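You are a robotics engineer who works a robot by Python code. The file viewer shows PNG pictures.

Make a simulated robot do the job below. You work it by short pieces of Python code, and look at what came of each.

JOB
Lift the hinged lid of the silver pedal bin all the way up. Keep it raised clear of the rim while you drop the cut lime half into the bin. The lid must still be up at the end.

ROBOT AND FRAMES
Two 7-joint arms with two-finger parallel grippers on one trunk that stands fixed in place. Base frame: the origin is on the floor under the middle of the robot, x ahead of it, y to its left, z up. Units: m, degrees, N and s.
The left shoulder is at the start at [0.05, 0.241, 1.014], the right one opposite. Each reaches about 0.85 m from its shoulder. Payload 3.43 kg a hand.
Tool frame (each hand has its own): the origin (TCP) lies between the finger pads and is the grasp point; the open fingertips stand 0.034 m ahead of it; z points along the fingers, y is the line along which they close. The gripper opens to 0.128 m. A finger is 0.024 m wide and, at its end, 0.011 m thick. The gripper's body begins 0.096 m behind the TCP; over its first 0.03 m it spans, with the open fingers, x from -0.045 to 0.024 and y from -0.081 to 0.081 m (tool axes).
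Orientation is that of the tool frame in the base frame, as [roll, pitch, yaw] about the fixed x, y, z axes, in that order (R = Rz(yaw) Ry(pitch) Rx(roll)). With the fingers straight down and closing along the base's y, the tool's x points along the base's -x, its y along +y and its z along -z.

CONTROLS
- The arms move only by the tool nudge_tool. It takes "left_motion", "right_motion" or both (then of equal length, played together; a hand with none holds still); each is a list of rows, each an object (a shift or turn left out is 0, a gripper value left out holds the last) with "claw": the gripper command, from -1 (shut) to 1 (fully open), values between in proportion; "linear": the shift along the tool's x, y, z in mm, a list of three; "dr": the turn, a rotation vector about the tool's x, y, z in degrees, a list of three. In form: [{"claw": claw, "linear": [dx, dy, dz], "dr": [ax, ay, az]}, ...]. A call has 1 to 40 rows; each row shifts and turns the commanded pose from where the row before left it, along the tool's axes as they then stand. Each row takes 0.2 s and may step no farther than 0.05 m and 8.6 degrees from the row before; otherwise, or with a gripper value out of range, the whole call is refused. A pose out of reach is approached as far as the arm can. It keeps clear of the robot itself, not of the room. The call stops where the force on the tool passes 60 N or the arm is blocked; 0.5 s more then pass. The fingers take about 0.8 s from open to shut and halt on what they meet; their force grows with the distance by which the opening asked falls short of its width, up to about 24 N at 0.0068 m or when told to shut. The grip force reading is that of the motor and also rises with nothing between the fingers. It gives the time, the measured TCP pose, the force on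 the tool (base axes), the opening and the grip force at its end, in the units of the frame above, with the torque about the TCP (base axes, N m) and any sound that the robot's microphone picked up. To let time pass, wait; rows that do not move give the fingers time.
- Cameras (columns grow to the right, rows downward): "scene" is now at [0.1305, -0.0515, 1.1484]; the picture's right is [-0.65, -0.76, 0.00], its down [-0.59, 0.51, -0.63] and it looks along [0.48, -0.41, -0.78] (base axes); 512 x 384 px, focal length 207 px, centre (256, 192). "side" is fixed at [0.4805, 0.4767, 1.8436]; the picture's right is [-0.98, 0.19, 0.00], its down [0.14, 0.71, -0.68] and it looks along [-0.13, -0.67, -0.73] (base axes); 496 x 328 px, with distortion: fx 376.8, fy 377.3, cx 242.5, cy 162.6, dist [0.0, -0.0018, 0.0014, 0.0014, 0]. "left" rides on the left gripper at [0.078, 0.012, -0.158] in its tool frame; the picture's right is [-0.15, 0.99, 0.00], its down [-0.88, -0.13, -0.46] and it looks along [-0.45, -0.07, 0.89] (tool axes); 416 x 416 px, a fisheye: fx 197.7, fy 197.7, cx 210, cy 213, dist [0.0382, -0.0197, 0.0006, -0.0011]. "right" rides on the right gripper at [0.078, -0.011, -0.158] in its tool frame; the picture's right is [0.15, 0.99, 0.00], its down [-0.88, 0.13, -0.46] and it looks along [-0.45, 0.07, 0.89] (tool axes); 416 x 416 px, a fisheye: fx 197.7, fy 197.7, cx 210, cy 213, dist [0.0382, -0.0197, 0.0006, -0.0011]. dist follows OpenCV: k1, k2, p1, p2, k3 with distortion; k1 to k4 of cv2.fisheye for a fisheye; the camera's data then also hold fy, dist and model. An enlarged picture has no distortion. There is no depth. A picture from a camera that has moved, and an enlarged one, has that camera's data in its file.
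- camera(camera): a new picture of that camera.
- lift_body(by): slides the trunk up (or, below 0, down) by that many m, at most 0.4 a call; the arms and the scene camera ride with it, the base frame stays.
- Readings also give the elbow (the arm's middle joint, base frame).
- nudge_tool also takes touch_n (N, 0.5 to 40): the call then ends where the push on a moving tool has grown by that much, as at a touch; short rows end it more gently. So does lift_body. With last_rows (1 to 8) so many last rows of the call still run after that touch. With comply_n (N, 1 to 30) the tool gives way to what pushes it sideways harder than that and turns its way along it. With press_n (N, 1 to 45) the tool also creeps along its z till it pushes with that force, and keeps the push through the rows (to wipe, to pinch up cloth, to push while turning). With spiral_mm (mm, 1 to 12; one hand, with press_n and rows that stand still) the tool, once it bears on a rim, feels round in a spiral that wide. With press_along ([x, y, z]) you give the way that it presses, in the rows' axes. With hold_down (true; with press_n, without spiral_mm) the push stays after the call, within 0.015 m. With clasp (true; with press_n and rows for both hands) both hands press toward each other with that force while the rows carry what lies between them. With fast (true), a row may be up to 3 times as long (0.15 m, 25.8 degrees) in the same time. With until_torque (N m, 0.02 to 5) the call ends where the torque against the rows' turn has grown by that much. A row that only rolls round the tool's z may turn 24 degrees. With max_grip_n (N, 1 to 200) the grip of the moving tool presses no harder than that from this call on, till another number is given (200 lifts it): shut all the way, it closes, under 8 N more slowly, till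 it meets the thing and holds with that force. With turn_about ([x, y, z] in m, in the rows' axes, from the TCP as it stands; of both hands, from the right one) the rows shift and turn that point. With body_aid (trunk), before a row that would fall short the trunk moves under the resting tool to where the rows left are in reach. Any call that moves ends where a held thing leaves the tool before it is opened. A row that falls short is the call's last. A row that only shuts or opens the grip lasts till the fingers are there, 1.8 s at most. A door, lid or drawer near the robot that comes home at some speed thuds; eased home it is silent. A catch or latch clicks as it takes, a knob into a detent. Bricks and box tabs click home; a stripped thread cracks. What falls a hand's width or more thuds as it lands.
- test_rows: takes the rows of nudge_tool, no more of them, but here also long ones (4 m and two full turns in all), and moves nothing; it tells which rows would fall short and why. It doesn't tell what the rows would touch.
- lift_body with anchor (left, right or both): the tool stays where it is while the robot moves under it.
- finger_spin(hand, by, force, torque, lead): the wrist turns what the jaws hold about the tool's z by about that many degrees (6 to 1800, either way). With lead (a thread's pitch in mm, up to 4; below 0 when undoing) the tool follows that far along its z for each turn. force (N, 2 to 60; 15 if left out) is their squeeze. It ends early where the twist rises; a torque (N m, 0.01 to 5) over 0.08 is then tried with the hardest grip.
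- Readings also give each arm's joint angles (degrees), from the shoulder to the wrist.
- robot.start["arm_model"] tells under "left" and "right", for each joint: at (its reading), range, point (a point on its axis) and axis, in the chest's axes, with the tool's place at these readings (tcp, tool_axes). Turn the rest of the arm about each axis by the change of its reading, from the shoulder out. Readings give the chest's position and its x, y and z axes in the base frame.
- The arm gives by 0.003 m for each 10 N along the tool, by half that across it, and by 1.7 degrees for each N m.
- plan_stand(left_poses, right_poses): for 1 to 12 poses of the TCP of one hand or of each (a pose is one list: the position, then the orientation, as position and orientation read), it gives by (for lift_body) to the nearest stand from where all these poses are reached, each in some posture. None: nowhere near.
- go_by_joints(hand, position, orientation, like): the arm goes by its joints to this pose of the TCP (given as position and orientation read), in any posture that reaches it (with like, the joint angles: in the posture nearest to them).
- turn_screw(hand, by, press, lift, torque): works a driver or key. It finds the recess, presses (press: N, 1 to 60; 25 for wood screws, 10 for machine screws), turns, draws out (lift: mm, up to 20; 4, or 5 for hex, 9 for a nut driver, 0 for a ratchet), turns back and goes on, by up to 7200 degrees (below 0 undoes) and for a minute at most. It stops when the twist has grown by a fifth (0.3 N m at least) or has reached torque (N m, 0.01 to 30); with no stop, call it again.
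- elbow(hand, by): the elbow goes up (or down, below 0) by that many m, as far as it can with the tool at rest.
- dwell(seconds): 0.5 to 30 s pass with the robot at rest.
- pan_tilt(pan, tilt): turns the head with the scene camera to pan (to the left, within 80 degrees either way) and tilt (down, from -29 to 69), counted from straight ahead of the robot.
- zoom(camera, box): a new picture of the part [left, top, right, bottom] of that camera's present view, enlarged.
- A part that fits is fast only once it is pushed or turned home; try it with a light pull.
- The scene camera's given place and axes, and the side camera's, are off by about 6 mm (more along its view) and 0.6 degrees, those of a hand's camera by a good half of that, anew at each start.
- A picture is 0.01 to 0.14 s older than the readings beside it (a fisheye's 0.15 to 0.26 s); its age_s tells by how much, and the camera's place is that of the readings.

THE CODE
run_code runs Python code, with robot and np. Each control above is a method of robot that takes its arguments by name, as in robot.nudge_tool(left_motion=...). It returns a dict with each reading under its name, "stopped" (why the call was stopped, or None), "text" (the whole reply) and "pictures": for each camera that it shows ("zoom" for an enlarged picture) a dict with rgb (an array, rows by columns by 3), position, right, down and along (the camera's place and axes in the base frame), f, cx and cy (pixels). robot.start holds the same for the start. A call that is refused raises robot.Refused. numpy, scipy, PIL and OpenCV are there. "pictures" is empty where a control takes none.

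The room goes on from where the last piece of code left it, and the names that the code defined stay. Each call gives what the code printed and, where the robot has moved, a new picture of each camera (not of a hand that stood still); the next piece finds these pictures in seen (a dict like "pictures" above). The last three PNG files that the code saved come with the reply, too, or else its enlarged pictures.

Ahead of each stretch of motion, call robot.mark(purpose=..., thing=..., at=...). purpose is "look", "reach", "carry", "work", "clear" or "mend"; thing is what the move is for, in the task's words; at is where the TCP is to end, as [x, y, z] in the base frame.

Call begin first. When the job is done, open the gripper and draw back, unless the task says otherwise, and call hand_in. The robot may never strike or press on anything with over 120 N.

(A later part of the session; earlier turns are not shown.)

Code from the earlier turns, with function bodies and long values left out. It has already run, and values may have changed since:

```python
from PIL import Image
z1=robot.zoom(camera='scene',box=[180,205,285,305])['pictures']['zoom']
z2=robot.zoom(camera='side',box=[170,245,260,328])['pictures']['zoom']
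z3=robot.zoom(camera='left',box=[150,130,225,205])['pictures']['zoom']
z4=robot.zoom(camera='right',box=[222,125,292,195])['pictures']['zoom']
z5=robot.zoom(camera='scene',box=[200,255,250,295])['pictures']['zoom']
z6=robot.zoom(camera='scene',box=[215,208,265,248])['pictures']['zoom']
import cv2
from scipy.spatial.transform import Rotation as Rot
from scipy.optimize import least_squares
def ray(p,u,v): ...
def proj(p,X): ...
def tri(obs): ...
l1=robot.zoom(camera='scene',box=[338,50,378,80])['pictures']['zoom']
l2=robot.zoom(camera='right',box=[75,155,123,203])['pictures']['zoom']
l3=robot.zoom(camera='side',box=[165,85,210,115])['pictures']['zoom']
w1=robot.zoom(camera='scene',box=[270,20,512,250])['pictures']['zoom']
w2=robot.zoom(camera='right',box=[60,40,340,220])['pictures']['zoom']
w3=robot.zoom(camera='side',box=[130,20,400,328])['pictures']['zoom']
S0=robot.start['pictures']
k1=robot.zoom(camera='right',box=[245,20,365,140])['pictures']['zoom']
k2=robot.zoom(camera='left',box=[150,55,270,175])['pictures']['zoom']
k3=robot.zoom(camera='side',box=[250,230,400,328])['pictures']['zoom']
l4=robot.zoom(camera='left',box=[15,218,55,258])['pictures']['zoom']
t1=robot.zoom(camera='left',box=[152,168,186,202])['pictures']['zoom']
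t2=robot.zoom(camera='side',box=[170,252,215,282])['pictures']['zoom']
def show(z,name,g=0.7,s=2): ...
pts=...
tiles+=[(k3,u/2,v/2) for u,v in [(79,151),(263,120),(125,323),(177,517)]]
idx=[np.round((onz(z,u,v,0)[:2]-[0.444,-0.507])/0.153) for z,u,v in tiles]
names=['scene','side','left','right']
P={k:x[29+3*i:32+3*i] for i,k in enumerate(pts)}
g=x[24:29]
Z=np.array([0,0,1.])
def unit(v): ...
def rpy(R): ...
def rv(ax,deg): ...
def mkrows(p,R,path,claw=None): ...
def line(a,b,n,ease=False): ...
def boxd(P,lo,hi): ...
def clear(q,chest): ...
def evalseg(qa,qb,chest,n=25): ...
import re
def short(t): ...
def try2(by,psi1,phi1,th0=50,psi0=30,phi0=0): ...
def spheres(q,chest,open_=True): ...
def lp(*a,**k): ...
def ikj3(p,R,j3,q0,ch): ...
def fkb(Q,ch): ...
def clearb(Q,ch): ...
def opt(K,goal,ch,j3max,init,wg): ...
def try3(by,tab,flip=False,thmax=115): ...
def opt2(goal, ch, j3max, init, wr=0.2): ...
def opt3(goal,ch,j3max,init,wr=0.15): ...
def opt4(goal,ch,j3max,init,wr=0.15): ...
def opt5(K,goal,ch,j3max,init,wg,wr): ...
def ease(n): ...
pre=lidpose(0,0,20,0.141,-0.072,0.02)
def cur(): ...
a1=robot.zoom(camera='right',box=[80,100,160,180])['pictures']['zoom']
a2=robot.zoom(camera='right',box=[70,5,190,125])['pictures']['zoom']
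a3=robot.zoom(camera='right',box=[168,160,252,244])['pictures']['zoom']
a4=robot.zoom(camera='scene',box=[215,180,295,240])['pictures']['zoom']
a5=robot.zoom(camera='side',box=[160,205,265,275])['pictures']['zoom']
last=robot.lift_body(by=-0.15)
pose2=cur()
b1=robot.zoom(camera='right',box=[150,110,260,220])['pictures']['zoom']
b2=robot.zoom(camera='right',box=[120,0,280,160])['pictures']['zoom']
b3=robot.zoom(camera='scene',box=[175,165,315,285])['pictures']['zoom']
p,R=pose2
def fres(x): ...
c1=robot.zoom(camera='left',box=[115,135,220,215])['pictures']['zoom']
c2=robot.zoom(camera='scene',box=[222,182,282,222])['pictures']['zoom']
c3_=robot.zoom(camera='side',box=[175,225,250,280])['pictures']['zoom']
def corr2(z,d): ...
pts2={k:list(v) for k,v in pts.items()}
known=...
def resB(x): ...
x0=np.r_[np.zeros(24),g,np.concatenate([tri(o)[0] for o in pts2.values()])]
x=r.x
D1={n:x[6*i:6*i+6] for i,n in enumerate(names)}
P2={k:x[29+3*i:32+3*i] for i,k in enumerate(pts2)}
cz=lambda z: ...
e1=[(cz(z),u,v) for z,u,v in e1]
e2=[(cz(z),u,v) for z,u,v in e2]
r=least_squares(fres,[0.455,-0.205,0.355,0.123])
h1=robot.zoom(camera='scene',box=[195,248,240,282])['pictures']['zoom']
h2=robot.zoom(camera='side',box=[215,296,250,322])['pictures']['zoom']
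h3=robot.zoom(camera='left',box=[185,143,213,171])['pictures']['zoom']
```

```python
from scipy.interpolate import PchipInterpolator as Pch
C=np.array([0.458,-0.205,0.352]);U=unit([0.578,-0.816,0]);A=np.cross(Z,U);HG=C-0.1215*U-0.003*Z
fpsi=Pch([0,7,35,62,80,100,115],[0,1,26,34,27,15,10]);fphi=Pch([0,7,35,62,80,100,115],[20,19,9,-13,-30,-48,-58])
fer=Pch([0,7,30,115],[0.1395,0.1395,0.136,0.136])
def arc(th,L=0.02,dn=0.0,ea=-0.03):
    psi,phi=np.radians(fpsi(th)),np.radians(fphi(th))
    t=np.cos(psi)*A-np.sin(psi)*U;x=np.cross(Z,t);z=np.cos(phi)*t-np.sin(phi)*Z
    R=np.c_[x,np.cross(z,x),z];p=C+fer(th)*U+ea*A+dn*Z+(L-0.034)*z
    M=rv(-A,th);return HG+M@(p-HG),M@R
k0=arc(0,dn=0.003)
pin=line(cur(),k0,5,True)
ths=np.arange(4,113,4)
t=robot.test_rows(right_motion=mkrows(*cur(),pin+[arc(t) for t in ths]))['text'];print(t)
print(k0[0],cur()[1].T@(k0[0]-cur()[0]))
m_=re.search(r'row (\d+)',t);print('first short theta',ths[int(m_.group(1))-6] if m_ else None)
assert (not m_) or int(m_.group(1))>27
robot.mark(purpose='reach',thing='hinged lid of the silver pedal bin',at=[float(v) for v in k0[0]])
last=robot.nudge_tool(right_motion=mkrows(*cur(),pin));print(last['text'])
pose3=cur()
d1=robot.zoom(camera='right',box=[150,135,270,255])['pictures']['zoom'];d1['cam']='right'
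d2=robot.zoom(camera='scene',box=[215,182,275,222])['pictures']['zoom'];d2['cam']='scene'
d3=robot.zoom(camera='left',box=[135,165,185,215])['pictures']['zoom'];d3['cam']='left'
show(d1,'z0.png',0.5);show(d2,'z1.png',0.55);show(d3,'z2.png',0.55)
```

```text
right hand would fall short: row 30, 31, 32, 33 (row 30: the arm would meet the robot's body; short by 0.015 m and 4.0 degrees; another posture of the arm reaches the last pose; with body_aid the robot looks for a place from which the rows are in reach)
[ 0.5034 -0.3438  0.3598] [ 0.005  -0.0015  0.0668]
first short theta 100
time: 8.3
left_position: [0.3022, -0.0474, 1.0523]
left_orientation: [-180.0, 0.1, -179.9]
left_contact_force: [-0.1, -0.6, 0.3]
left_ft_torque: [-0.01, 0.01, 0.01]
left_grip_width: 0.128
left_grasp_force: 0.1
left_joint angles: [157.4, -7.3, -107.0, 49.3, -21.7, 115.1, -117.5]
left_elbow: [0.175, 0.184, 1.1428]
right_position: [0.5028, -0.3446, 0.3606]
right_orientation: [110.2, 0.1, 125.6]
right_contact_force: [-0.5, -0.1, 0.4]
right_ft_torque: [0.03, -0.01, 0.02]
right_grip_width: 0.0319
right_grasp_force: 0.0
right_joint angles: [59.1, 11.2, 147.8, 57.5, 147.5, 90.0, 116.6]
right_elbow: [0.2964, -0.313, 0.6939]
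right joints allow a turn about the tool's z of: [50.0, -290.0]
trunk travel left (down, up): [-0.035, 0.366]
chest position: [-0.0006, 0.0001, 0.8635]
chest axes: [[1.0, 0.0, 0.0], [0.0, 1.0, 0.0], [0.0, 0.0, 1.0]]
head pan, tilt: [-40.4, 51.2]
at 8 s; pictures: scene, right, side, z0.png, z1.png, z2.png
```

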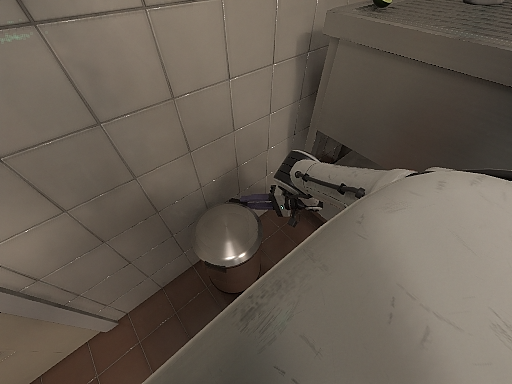

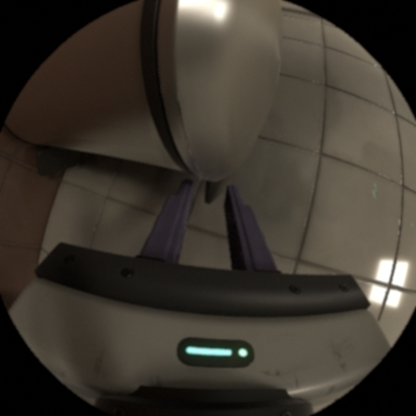

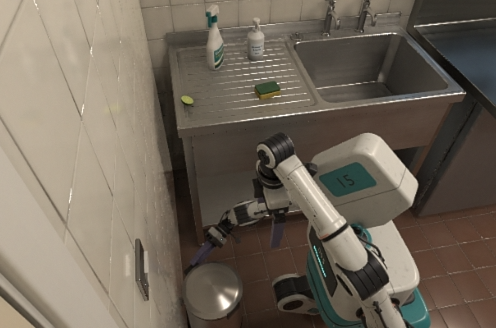

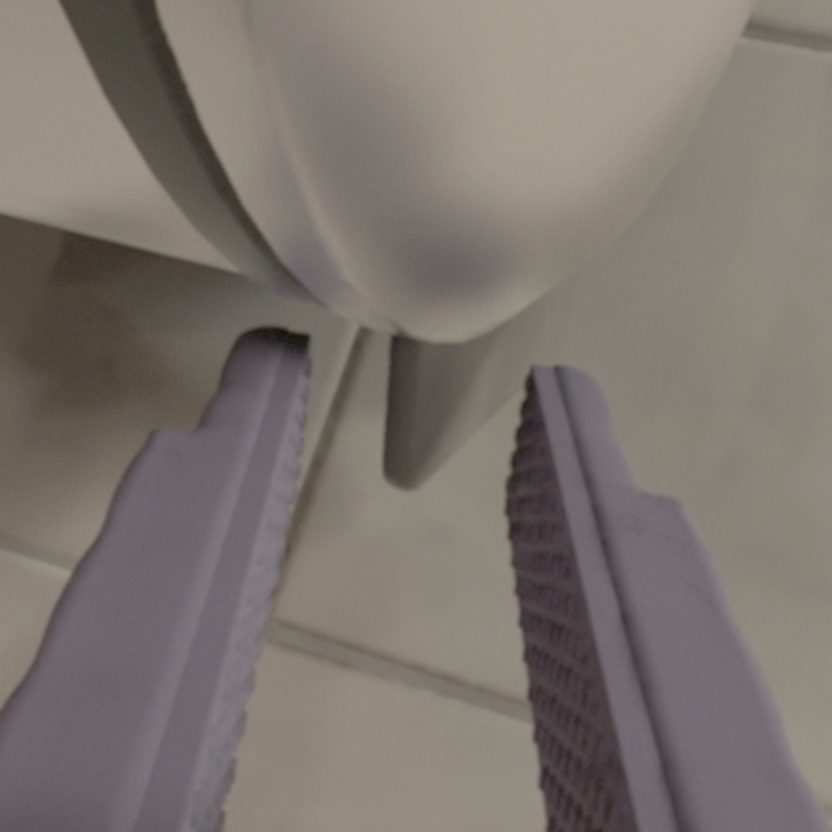

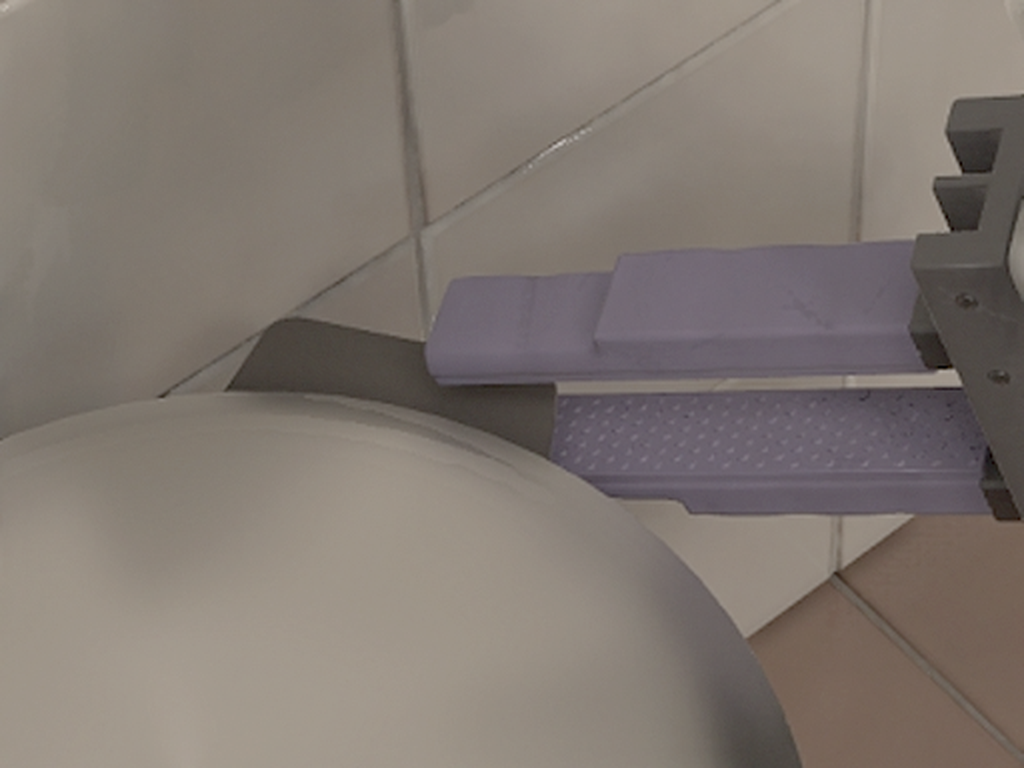

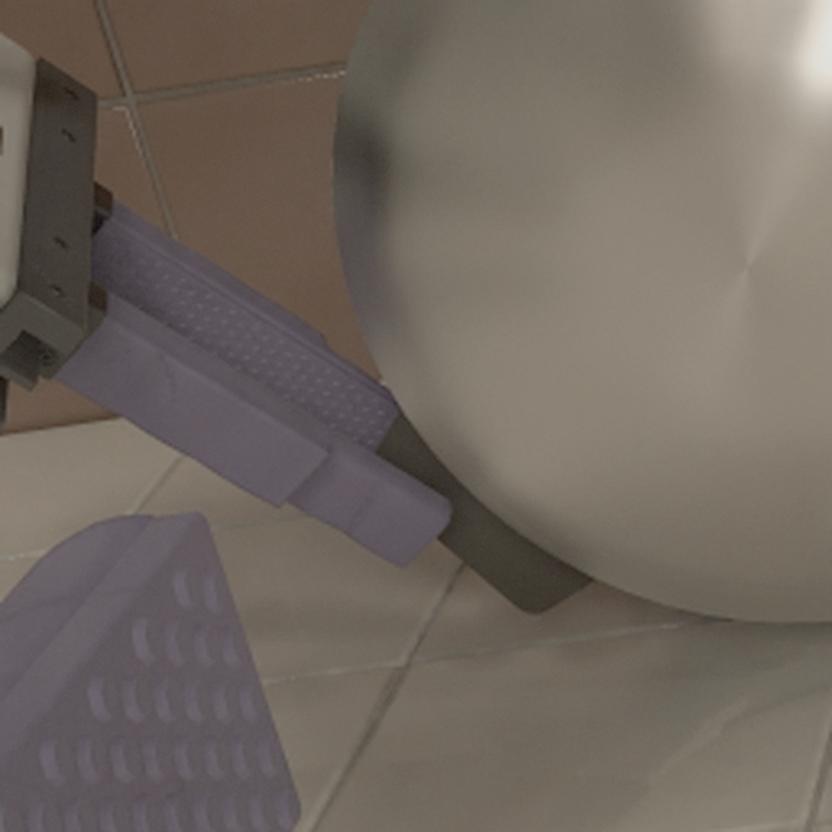

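```python
ths=62*ease(18)
pth=[arc(t,dn=0.003*max(0,1-t/40)) for t in ths]
rows=mkrows(*cur(),pth)
print(max(np.linalg.norm(r['linear']) for r in rows),max(np.linalg.norm(r['dr']) for r in rows))
t=robot.test_rows(right_motion=rows)['text'];assert 'every row' in t,t
robot.mark(purpose='work',thing='hinged lid of the silver pedal bin',at=[float(v) for v in arc(95)[0]])
last=robot.nudge_tool(right_motion=rows);print(last['text']);print(pth[-1][0],rpy(pth[-1][1]))
pose4=cur()
def zm(cam,box):
    z=robot.zoom(camera=cam,box=box)['pictures']['zoom'];z['cam']=cam;return z
f1=zm('right',[150,135,270,255]);f2=zm('scene',[150,170,300,300]);f3=zm('side',[165,215,290,328])
show(f1,'z0.png',0.5);show(f2,'z1.png',0.55);show(f3,'z2.png',0.55)
```

```text
19.860877581152963 6.6304931487765115
time: 12.4
left_position: [0.3022, -0.0474, 1.0521]
left_orientation: [-180.0, 0.1, -179.9]
left_contact_force: [0.1, 0.7, -0.1]
left_ft_torque: [-0.01, 0.05, 0.02]
left_grip_width: 0.128
left_grasp_force: 0.0
left_joint angles: [157.4, -7.6, -107.0, 48.4, -21.7, 115.7, -117.7]
left_elbow: [0.1718, 0.1789, 1.1405]
right_position: [0.4273, -0.2327, 0.5827]
right_orientation: [123.4, 47.1, -179.8]
right_contact_force: [1.3, -0.6, -0.8]
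right_ft_torque: [-0.06, 0.02, 0.02]
right_grip_width: 0.0319
right_grasp_force: 0.5
right_joint angles: [98.8, -4.6, 138.1, 108.3, 109.5, 109.6, 46.8]
right_elbow: [0.3606, -0.2281, 0.8952]
right joints allow a turn about the tool's z of: [120.0, -220.0]
trunk travel left (down, up): [-0.035, 0.366]
chest position: [0.0003, -0.001, 0.8616]
chest axes: [[1.0, 0.0, -0.0001], [0.0, 1.0, 0.0001], [0.0001, -0.0001, 1.0]]
head pan, tilt: [-40.4, 51.2]
[ 0.4261 -0.2314  0.583 ] [ 123.4432   47.054  -179.5275]
at 12 s; pictures: scene, right, side, z0.png, z1.png, z2.png
```

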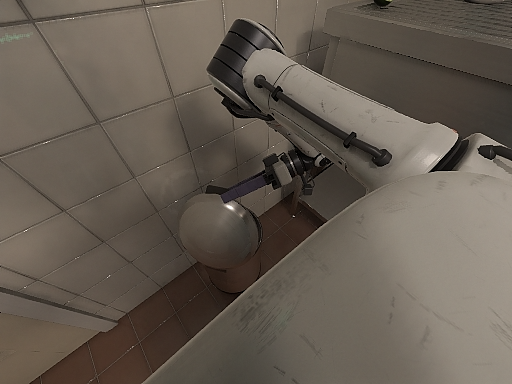

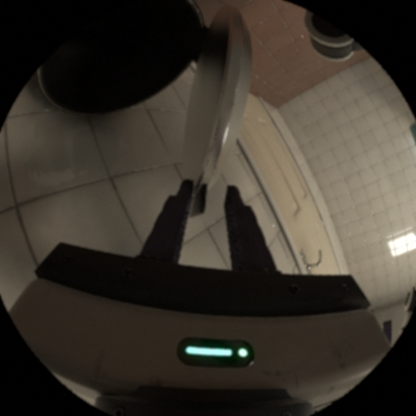

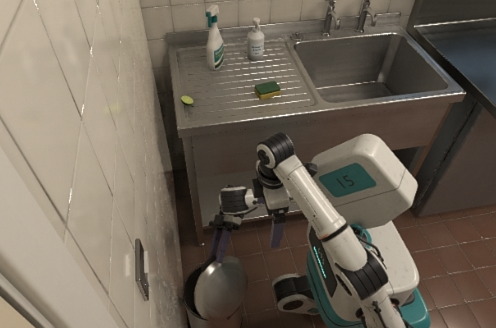

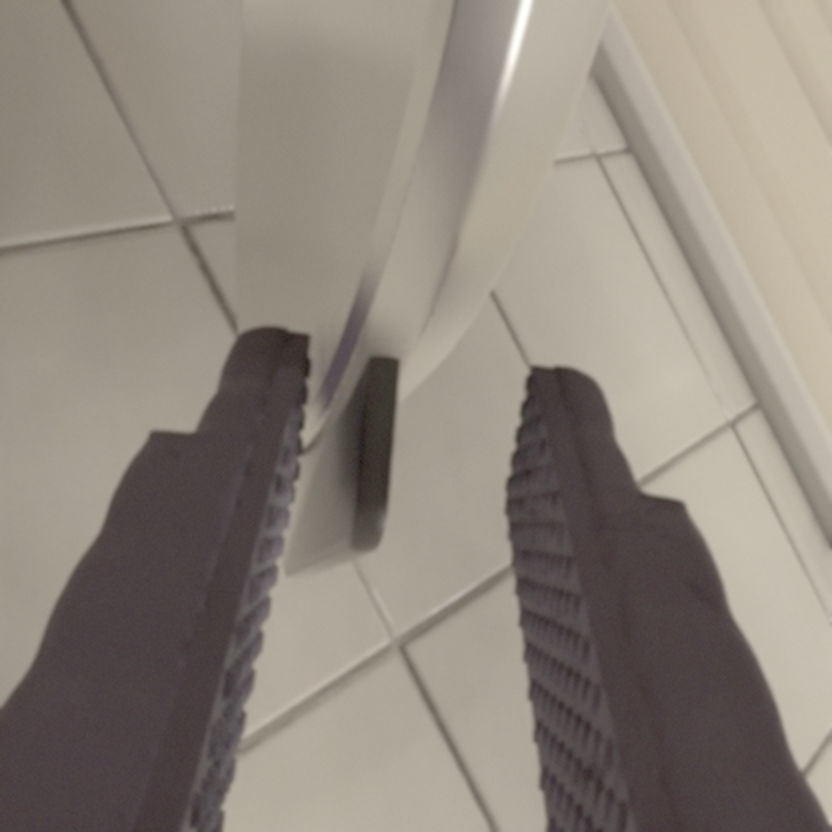

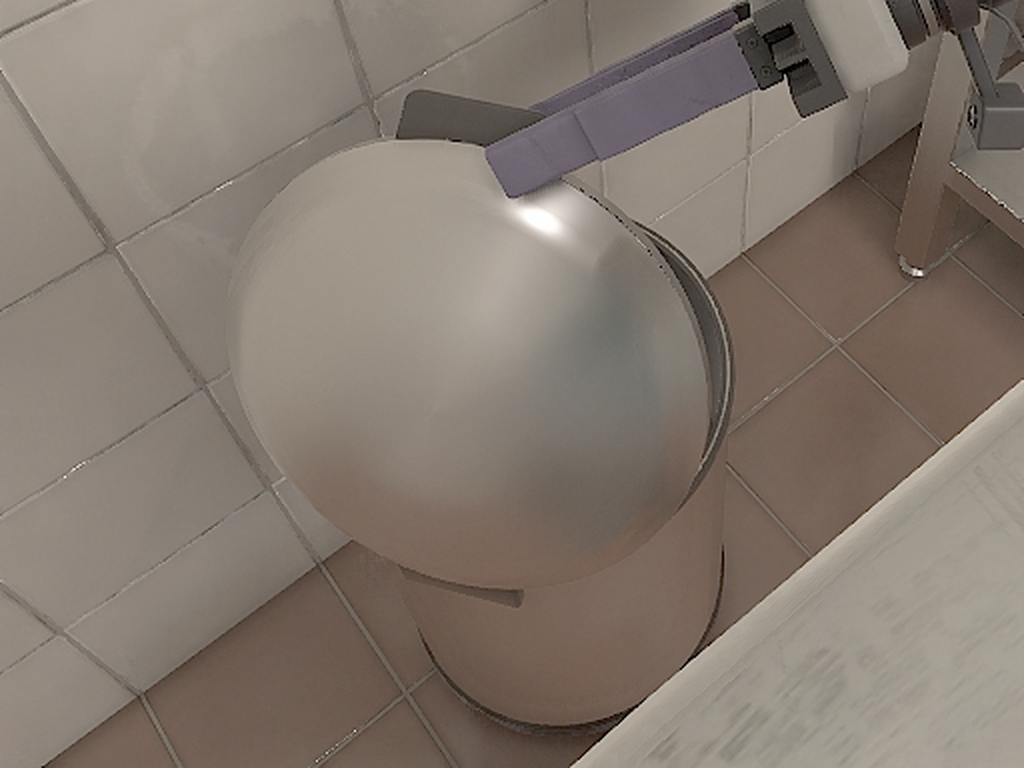

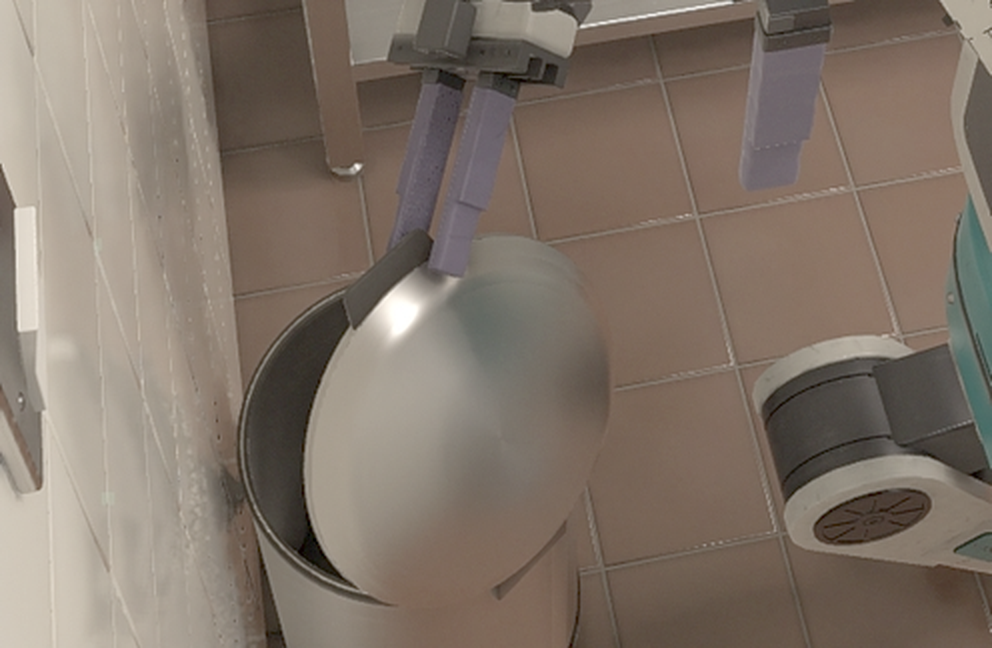

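```python
def lidco(X):
    d=X-HG;return np.array([np.degrees(np.arctan2(d@Z,d@U)),np.hypot(d@Z,d@U),d@A])
print('closed',lidco(P2['tabN']),lidco(P2['tabW']))
X,e=tri([(cz(f2),204.5,46),(cz(f3),172,149),(cz(f1),146,287)]);print('W',X,e,lidco(X))
X,e=tri([(cz(f3),213,116),(cz(f1),188,273)]);print('N',X,e,lidco(X))
print('hinge block',2*proj(cz(f2),P2['hB']),2*proj(cz(f3),np.array([P2['hA'],P2['hB']])))
def arc2(th,psi,phi,L=0.02,dn=0.0,ea=-0.03,er=0.136):
    psi,phi=np.radians(psi),np.radians(phi)
    t=np.cos(psi)*A-np.sin(psi)*U;x=np.cross(Z,t);z=np.cos(phi)*t-np.sin(phi)*Z
    R=np.c_[x,np.cross(z,x),z];p=C+er*U+ea*A+dn*Z+(L-0.034)*z
    M=rv(-A,th);return HG+M@(p-HG),M@R
ths=np.arange(64,117,2)
for psi1,phi1,ang in ((15,-48,12),(15,-58,12),(20,-40,12),(20,-40,25),(25,-35,35),(25,-45,35),(25,-30,45),(25,-40,45)):
    pth=[]
    for t in ths:
        s=(t-62)/38;an=np.radians(12.4+(ang-12.4)*min(s,1));rad=0.139 if ang<15 else 0.139-0.018*min(s,1)
        pth.append(arc2(t,34+(psi1-34)*min(s,1),-13+(phi1+13)*s,ea=-rad*np.sin(an),er=rad*np.cos(an)))
    t=robot.test_rows(right_motion=mkrows(*cur(),pth))['text'];m_=re.search(r'row (\d+)',t)
    print(psi1,phi1,ang,ths[int(m_.group(1))-1] if m_ else None,short(t))
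```

```text
closed [ 0.8618  0.2651 -0.0269] [0.6383 0.2654 0.0381]
W [ 0.494  -0.1886  0.5808] [0.0021 0.0012 0.0032] [60.9101  0.2653  0.0389]
N [ 0.4388 -0.2257  0.5828] [0.0038 0.0038] [61.4315  0.2662 -0.0277]
hinge block [[510.1692 577.2978]] [[496.0636 573.6632]
 [566.007  504.9741]]
15 -48 12 98 18 row 18: the arm would meet the robot's body; 
15 -58 12 100 19 row 19: the arm would meet the robot's body; 
20 -40 12 94 16 row 16: the arm would meet the robot's body; 
20 -40 25 98 18 row 18: the arm would meet the robot's body; 
25 -35 35 98 18 row 18: the arm would meet the robot's body; 
25 -45 35 102 20 row 20: the arm would meet the robot's body; 
25 -30 45 100 19 row 19: joint 3, 6 at its end (1 is at the shoulder); 
25 -40 45 104 21 row 21: the arm would meet the robot's body;
at 12 s; pictures: scene, side
```

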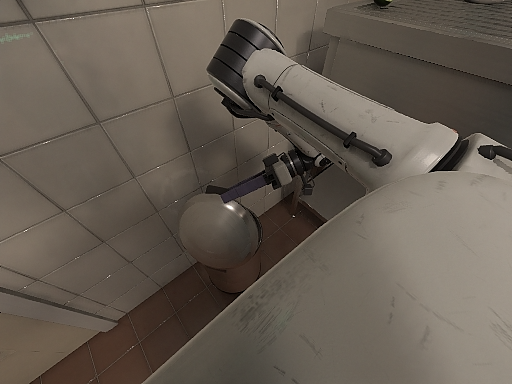

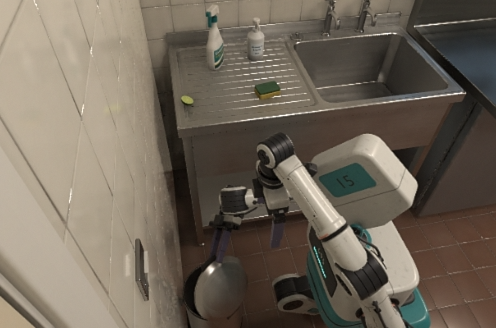

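```python
def arc3(t):
    s=(t-62)/38
    return arc2(t,34+(16-34)*min(s,1),-13+(-52+13)*s,ea=-0.03+0.003*min(s*2,1),er=0.136)
ths=np.linspace(62,86,13)[1:]
pth=[arc3(t) for t in ths];rows=mkrows(*cur(),pth)
t=robot.test_rows(right_motion=rows)['text'];assert 'every row' in t,t
robot.mark(purpose='work',thing='hinged lid of the silver pedal bin',at=[float(v) for v in arc3(95)[0]])
last=robot.nudge_tool(right_motion=rows,touch_n=2.5);print(last['text']);print(pth[-1][0],rpy(pth[-1][1]))
pose5=cur()
g1_=zm('right',[150,135,270,255]);g2_=zm('scene',[135,185,285,315]);g3_=zm('side',[165,215,290,328])
show(g1_,'z0.png',0.5);show(g2_,'z1.png',0.55);show(g3_,'z2.png',0.55)
```

```text
time: 17.0
left_position: [0.3022, -0.0474, 1.0522]
left_orientation: [-180.0, 0.1, -179.9]
left_contact_force: [-1.1, 0.0, 0.1]
left_ft_torque: [0.0, 0.03, 0.0]
left_grip_width: 0.128
left_grasp_force: 0.0
left_joint angles: [157.4, -7.4, -107.0, 49.0, -21.7, 115.3, -117.5]
left_elbow: [0.1735, 0.182, 1.1427]
right_position: [0.3709, -0.1471, 0.6104]
right_orientation: [131.9, 67.4, -154.3]
right_contact_force: [-0.5, -0.6, 0.7]
right_ft_torque: [0.01, 0.0, 0.05]
right_grip_width: 0.0315
right_grasp_force: 0.1
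right_joint angles: [103.2, -9.5, 147.1, 117.2, 101.0, 110.7, 14.0]
right_elbow: [0.3533, -0.2014, 0.9173]
right joints allow a turn about the tool's z of: [150.0, -180.0]
trunk travel left (down, up): [-0.035, 0.366]
chest position: [0.0001, 0.0008, 0.8631]
chest axes: [[1.0, 0.0, 0.0], [0.0, 1.0, -0.0001], [0.0, 0.0001, 1.0]]
head pan, tilt: [-40.4, 51.2]
[ 0.3711 -0.1468  0.6097] [ 132.069    67.036  -154.1875]
at 17 s; pictures: scene, right, side, z0.png, z1.png, z2.png
```

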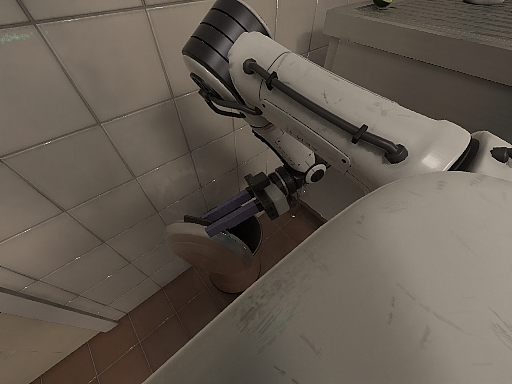

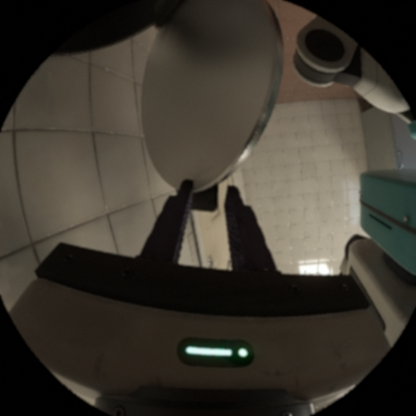

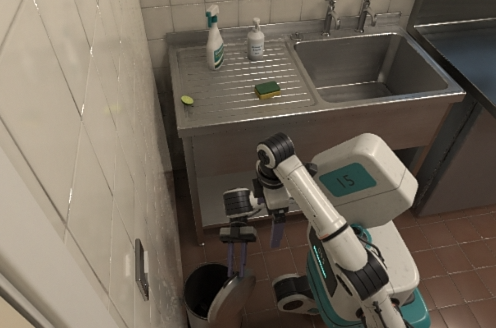

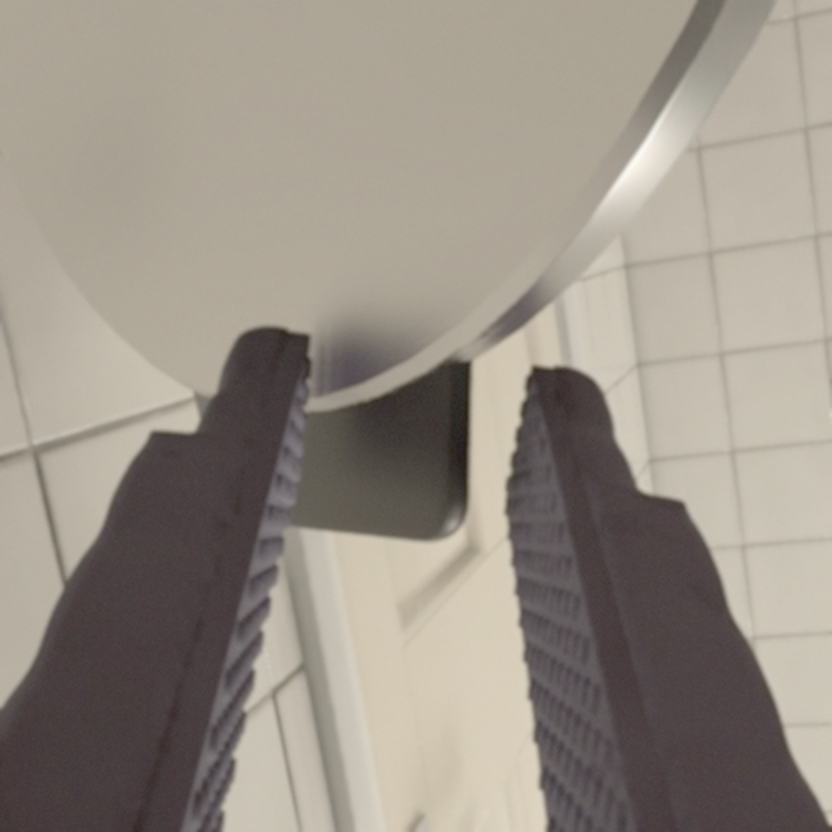

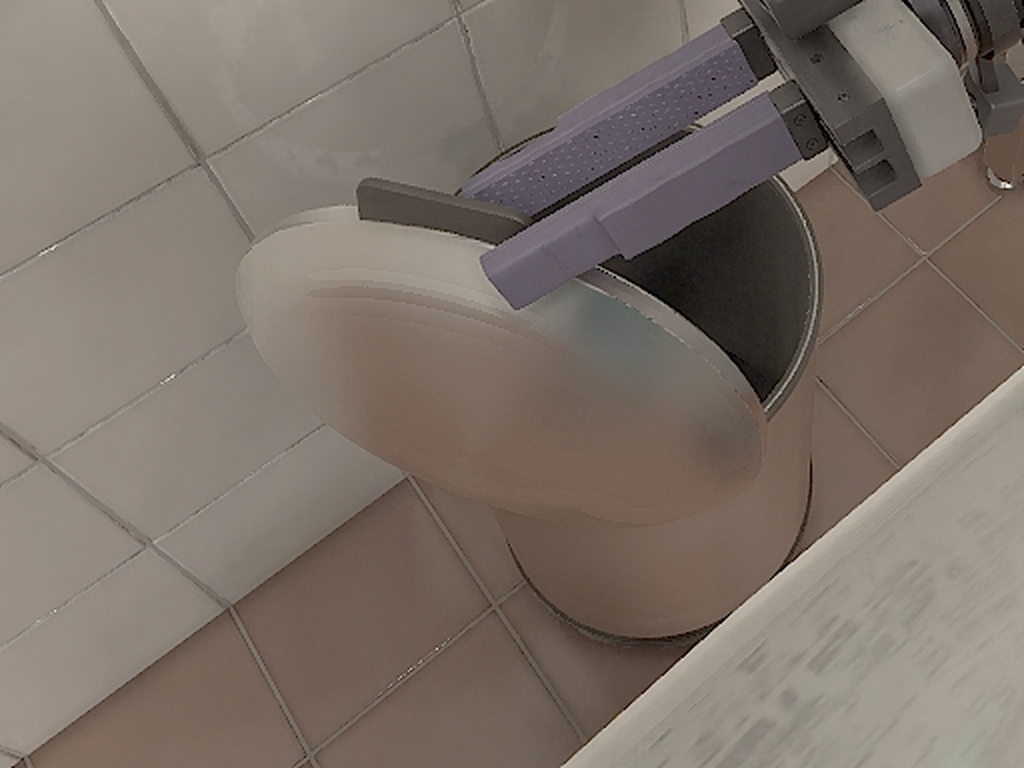

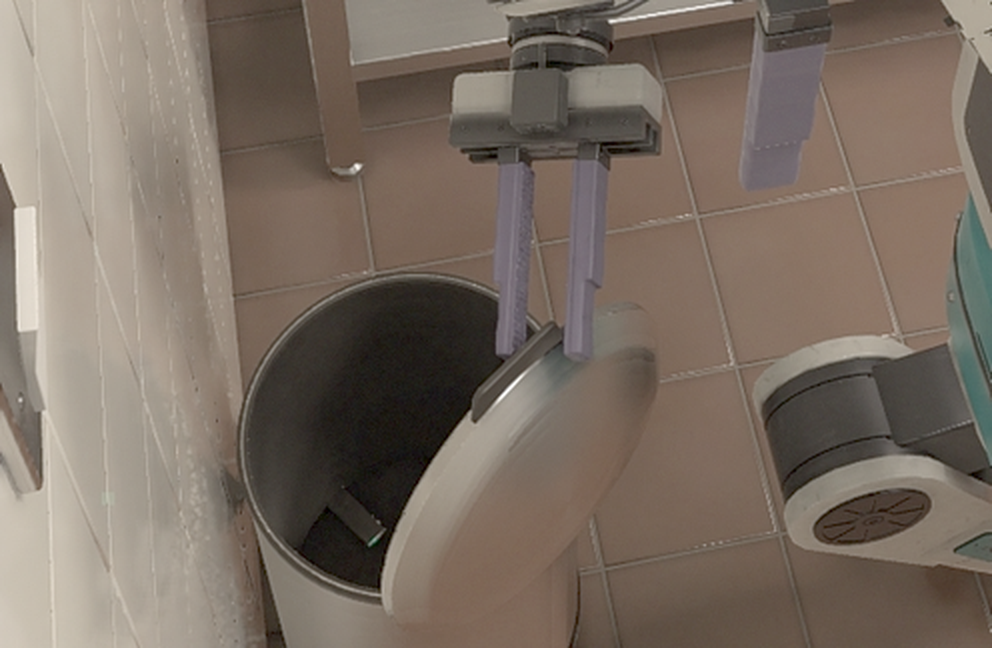

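```python
X,e=tri([(cz(g2_),182,91),(cz(g3_),237,200)]);print('W',X,e,lidco(X))
ths=np.linspace(86,100,15)[1:]
t=robot.test_rows(right_motion=mkrows(*cur(),[arc3(t) for t in ths]))['text'];m_=re.search(r'row (\d+)',t)
tmax=ths[int(m_.group(1))-1]-2 if m_ else 100;print(t,tmax)
pth=[arc3(t) for t in np.linspace(86,tmax,7)[1:]];rows=mkrows(*cur(),pth)
t=robot.test_rows(right_motion=rows)['text'];assert 'every row' in t,t
robot.mark(purpose='work',thing='hinged lid of the silver pedal bin',at=[float(v) for v in pth[-1][0]])
last=robot.nudge_tool(right_motion=rows,touch_n=2.0);print(last['text']);print(pth[-1][0],rpy(pth[-1][1]))
pose6=cur()
i1=zm('right',[150,135,270,255]);i2=zm('scene',[135,185,285,315]);i3=zm('side',[165,215,290,328])
show(i1,'z0.png',0.5);show(i2,'z1.png',0.55);show(i3,'z2.png',0.55)
```

```text
W [ 0.4245 -0.0919  0.6098] [0.0001 0.0001] [87.8407  0.261   0.0381]
right hand would fall short: row 12, 13, 14 (row 12: the arm would meet the robot's body; short by 0.004 m and 1.0 degrees; another posture of the arm reaches the last pose; with body_aid the robot looks for a place from which the rows are in reach) 96.0
time: 19.1
left_position: [0.3022, -0.0475, 1.0522]
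left_orientation: [-180.0, 0.1, -179.9]
left_contact_force: [0.2, -0.3, -0.1]
left_ft_torque: [0.0, -0.02, 0.0]
left_grip_width: 0.128
left_grasp_force: 0.0
left_joint angles: [157.4, -7.5, -106.9, 48.8, -21.7, 115.4, -117.6]
left_elbow: [0.173, 0.182, 1.1429]
right_position: [0.3538, -0.1224, 0.6102]
right_orientation: [143.7, 70.1, -136.7]
right_contact_force: [-0.3, 0.1, -0.1]
right_ft_torque: [0.0, 0.0, -0.02]
right_grip_width: 0.0315
right_grasp_force: 0.1
right_joint angles: [103.0, -15.9, 146.5, 118.7, 101.2, 112.0, 8.1]
right_elbow: [0.3487, -0.1665, 0.9141]
right joints allow a turn about the tool's z of: [160.0, -180.0]
trunk travel left (down, up): [-0.036, 0.365]
chest position: [0.0001, 0.0008, 0.8626]
chest axes: [[1.0, 0.0, 0.0], [0.0, 1.0, 0.0], [0.0, 0.0, 1.0]]
head pan, tilt: [-40.4, 51.2]
stopped in row 5 (right hand): the force on the tool changed by as much as was asked; the commanded pose now lies on the row's line, as far along as the tool got
[ 0.347  -0.1104  0.6087] [ 150.989    71.1574 -126.7506]
at 19 s; pictures: scene, right, side, z0.png, z1.png, z2.png
```

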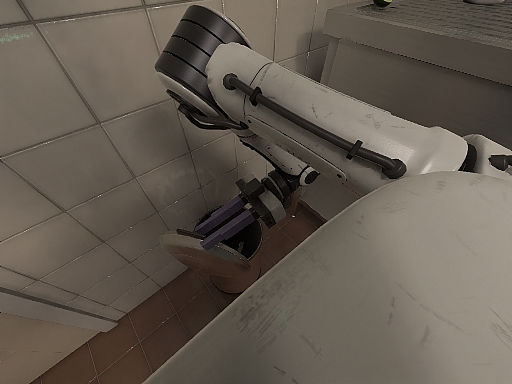

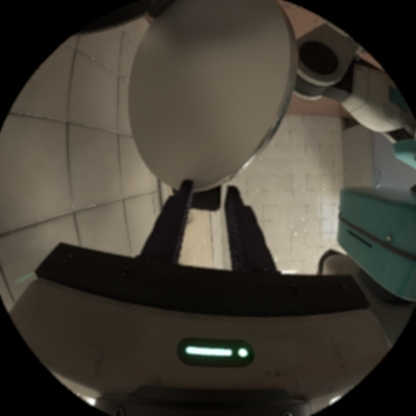

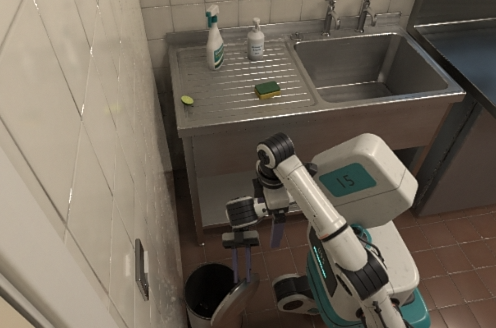

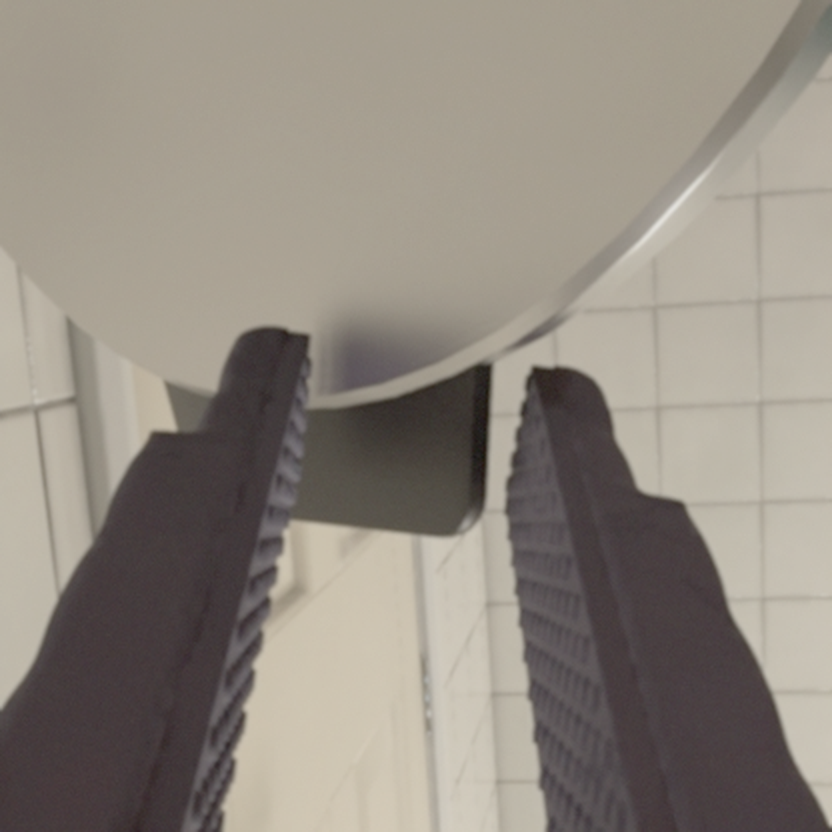

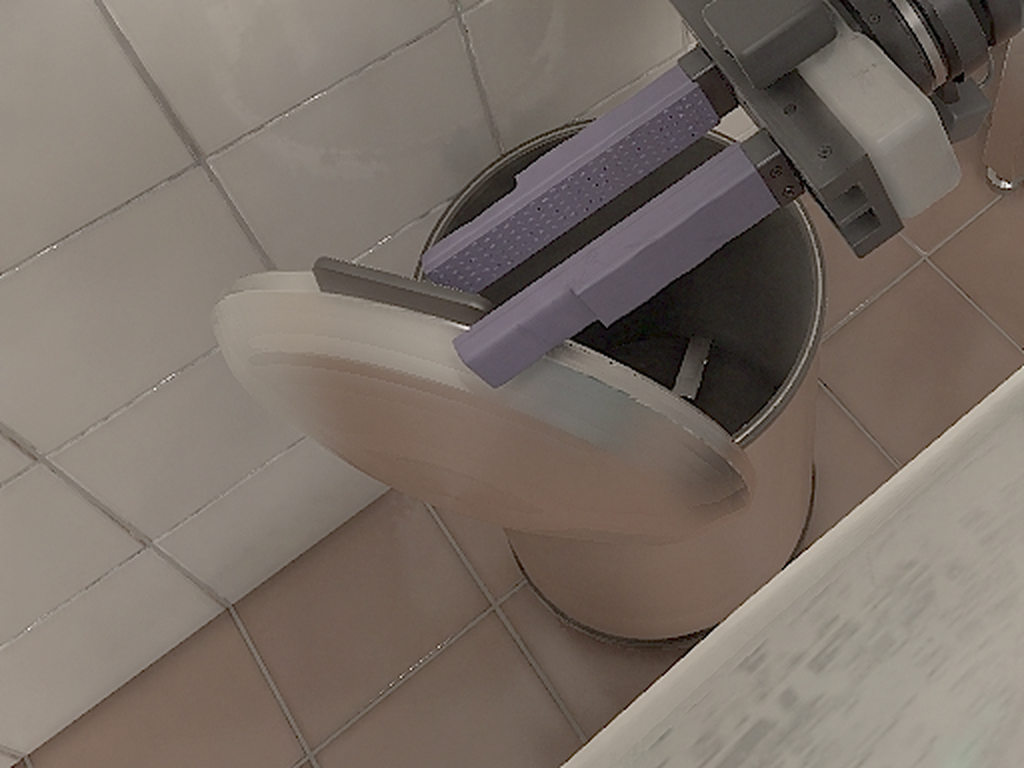

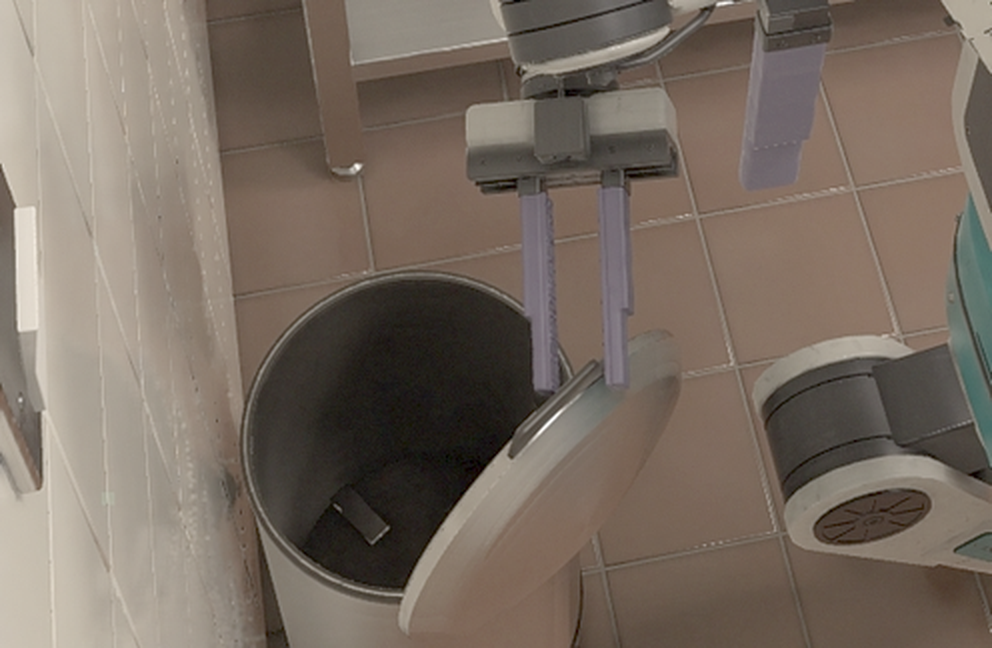

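```python
X,e=tri([(cz(i2),160,130),(cz(i3),256,220)]);print('W',X,e,lidco(X))
def ana(a,b,name,crop=None,s=3):
    ga=(cv2.cvtColor(a['rgb'].astype(np.uint8),cv2.COLOR_RGB2GRAY)/255.)**0.55*255;gb=(cv2.cvtColor(b['rgb'].astype(np.uint8),cv2.COLOR_RGB2GRAY)/255.)**0.55*255
    im=np.dstack([ga,gb,gb]).astype(np.uint8)
    if crop: im=im[crop[1]:crop[3],crop[0]:crop[2]]
    Image.fromarray(im).resize((im.shape[1]*s,im.shape[0]*s),Image.LANCZOS).save(name)
ana(g3_,i3,'z0.png',[90,110,360,324],4);ana(g2_,i2,'z1.png',[190,40,450,340],4)
j1=zm('scene',[185,225,221,252]);show(j1,'z2.png',0.55)
```

```text
W [ 0.4061 -0.0639  0.6077] [0.0002 0.0002] [95.209   0.2598  0.0392]
at 19 s; pictures: z0.png, z1.png, z2.png
```

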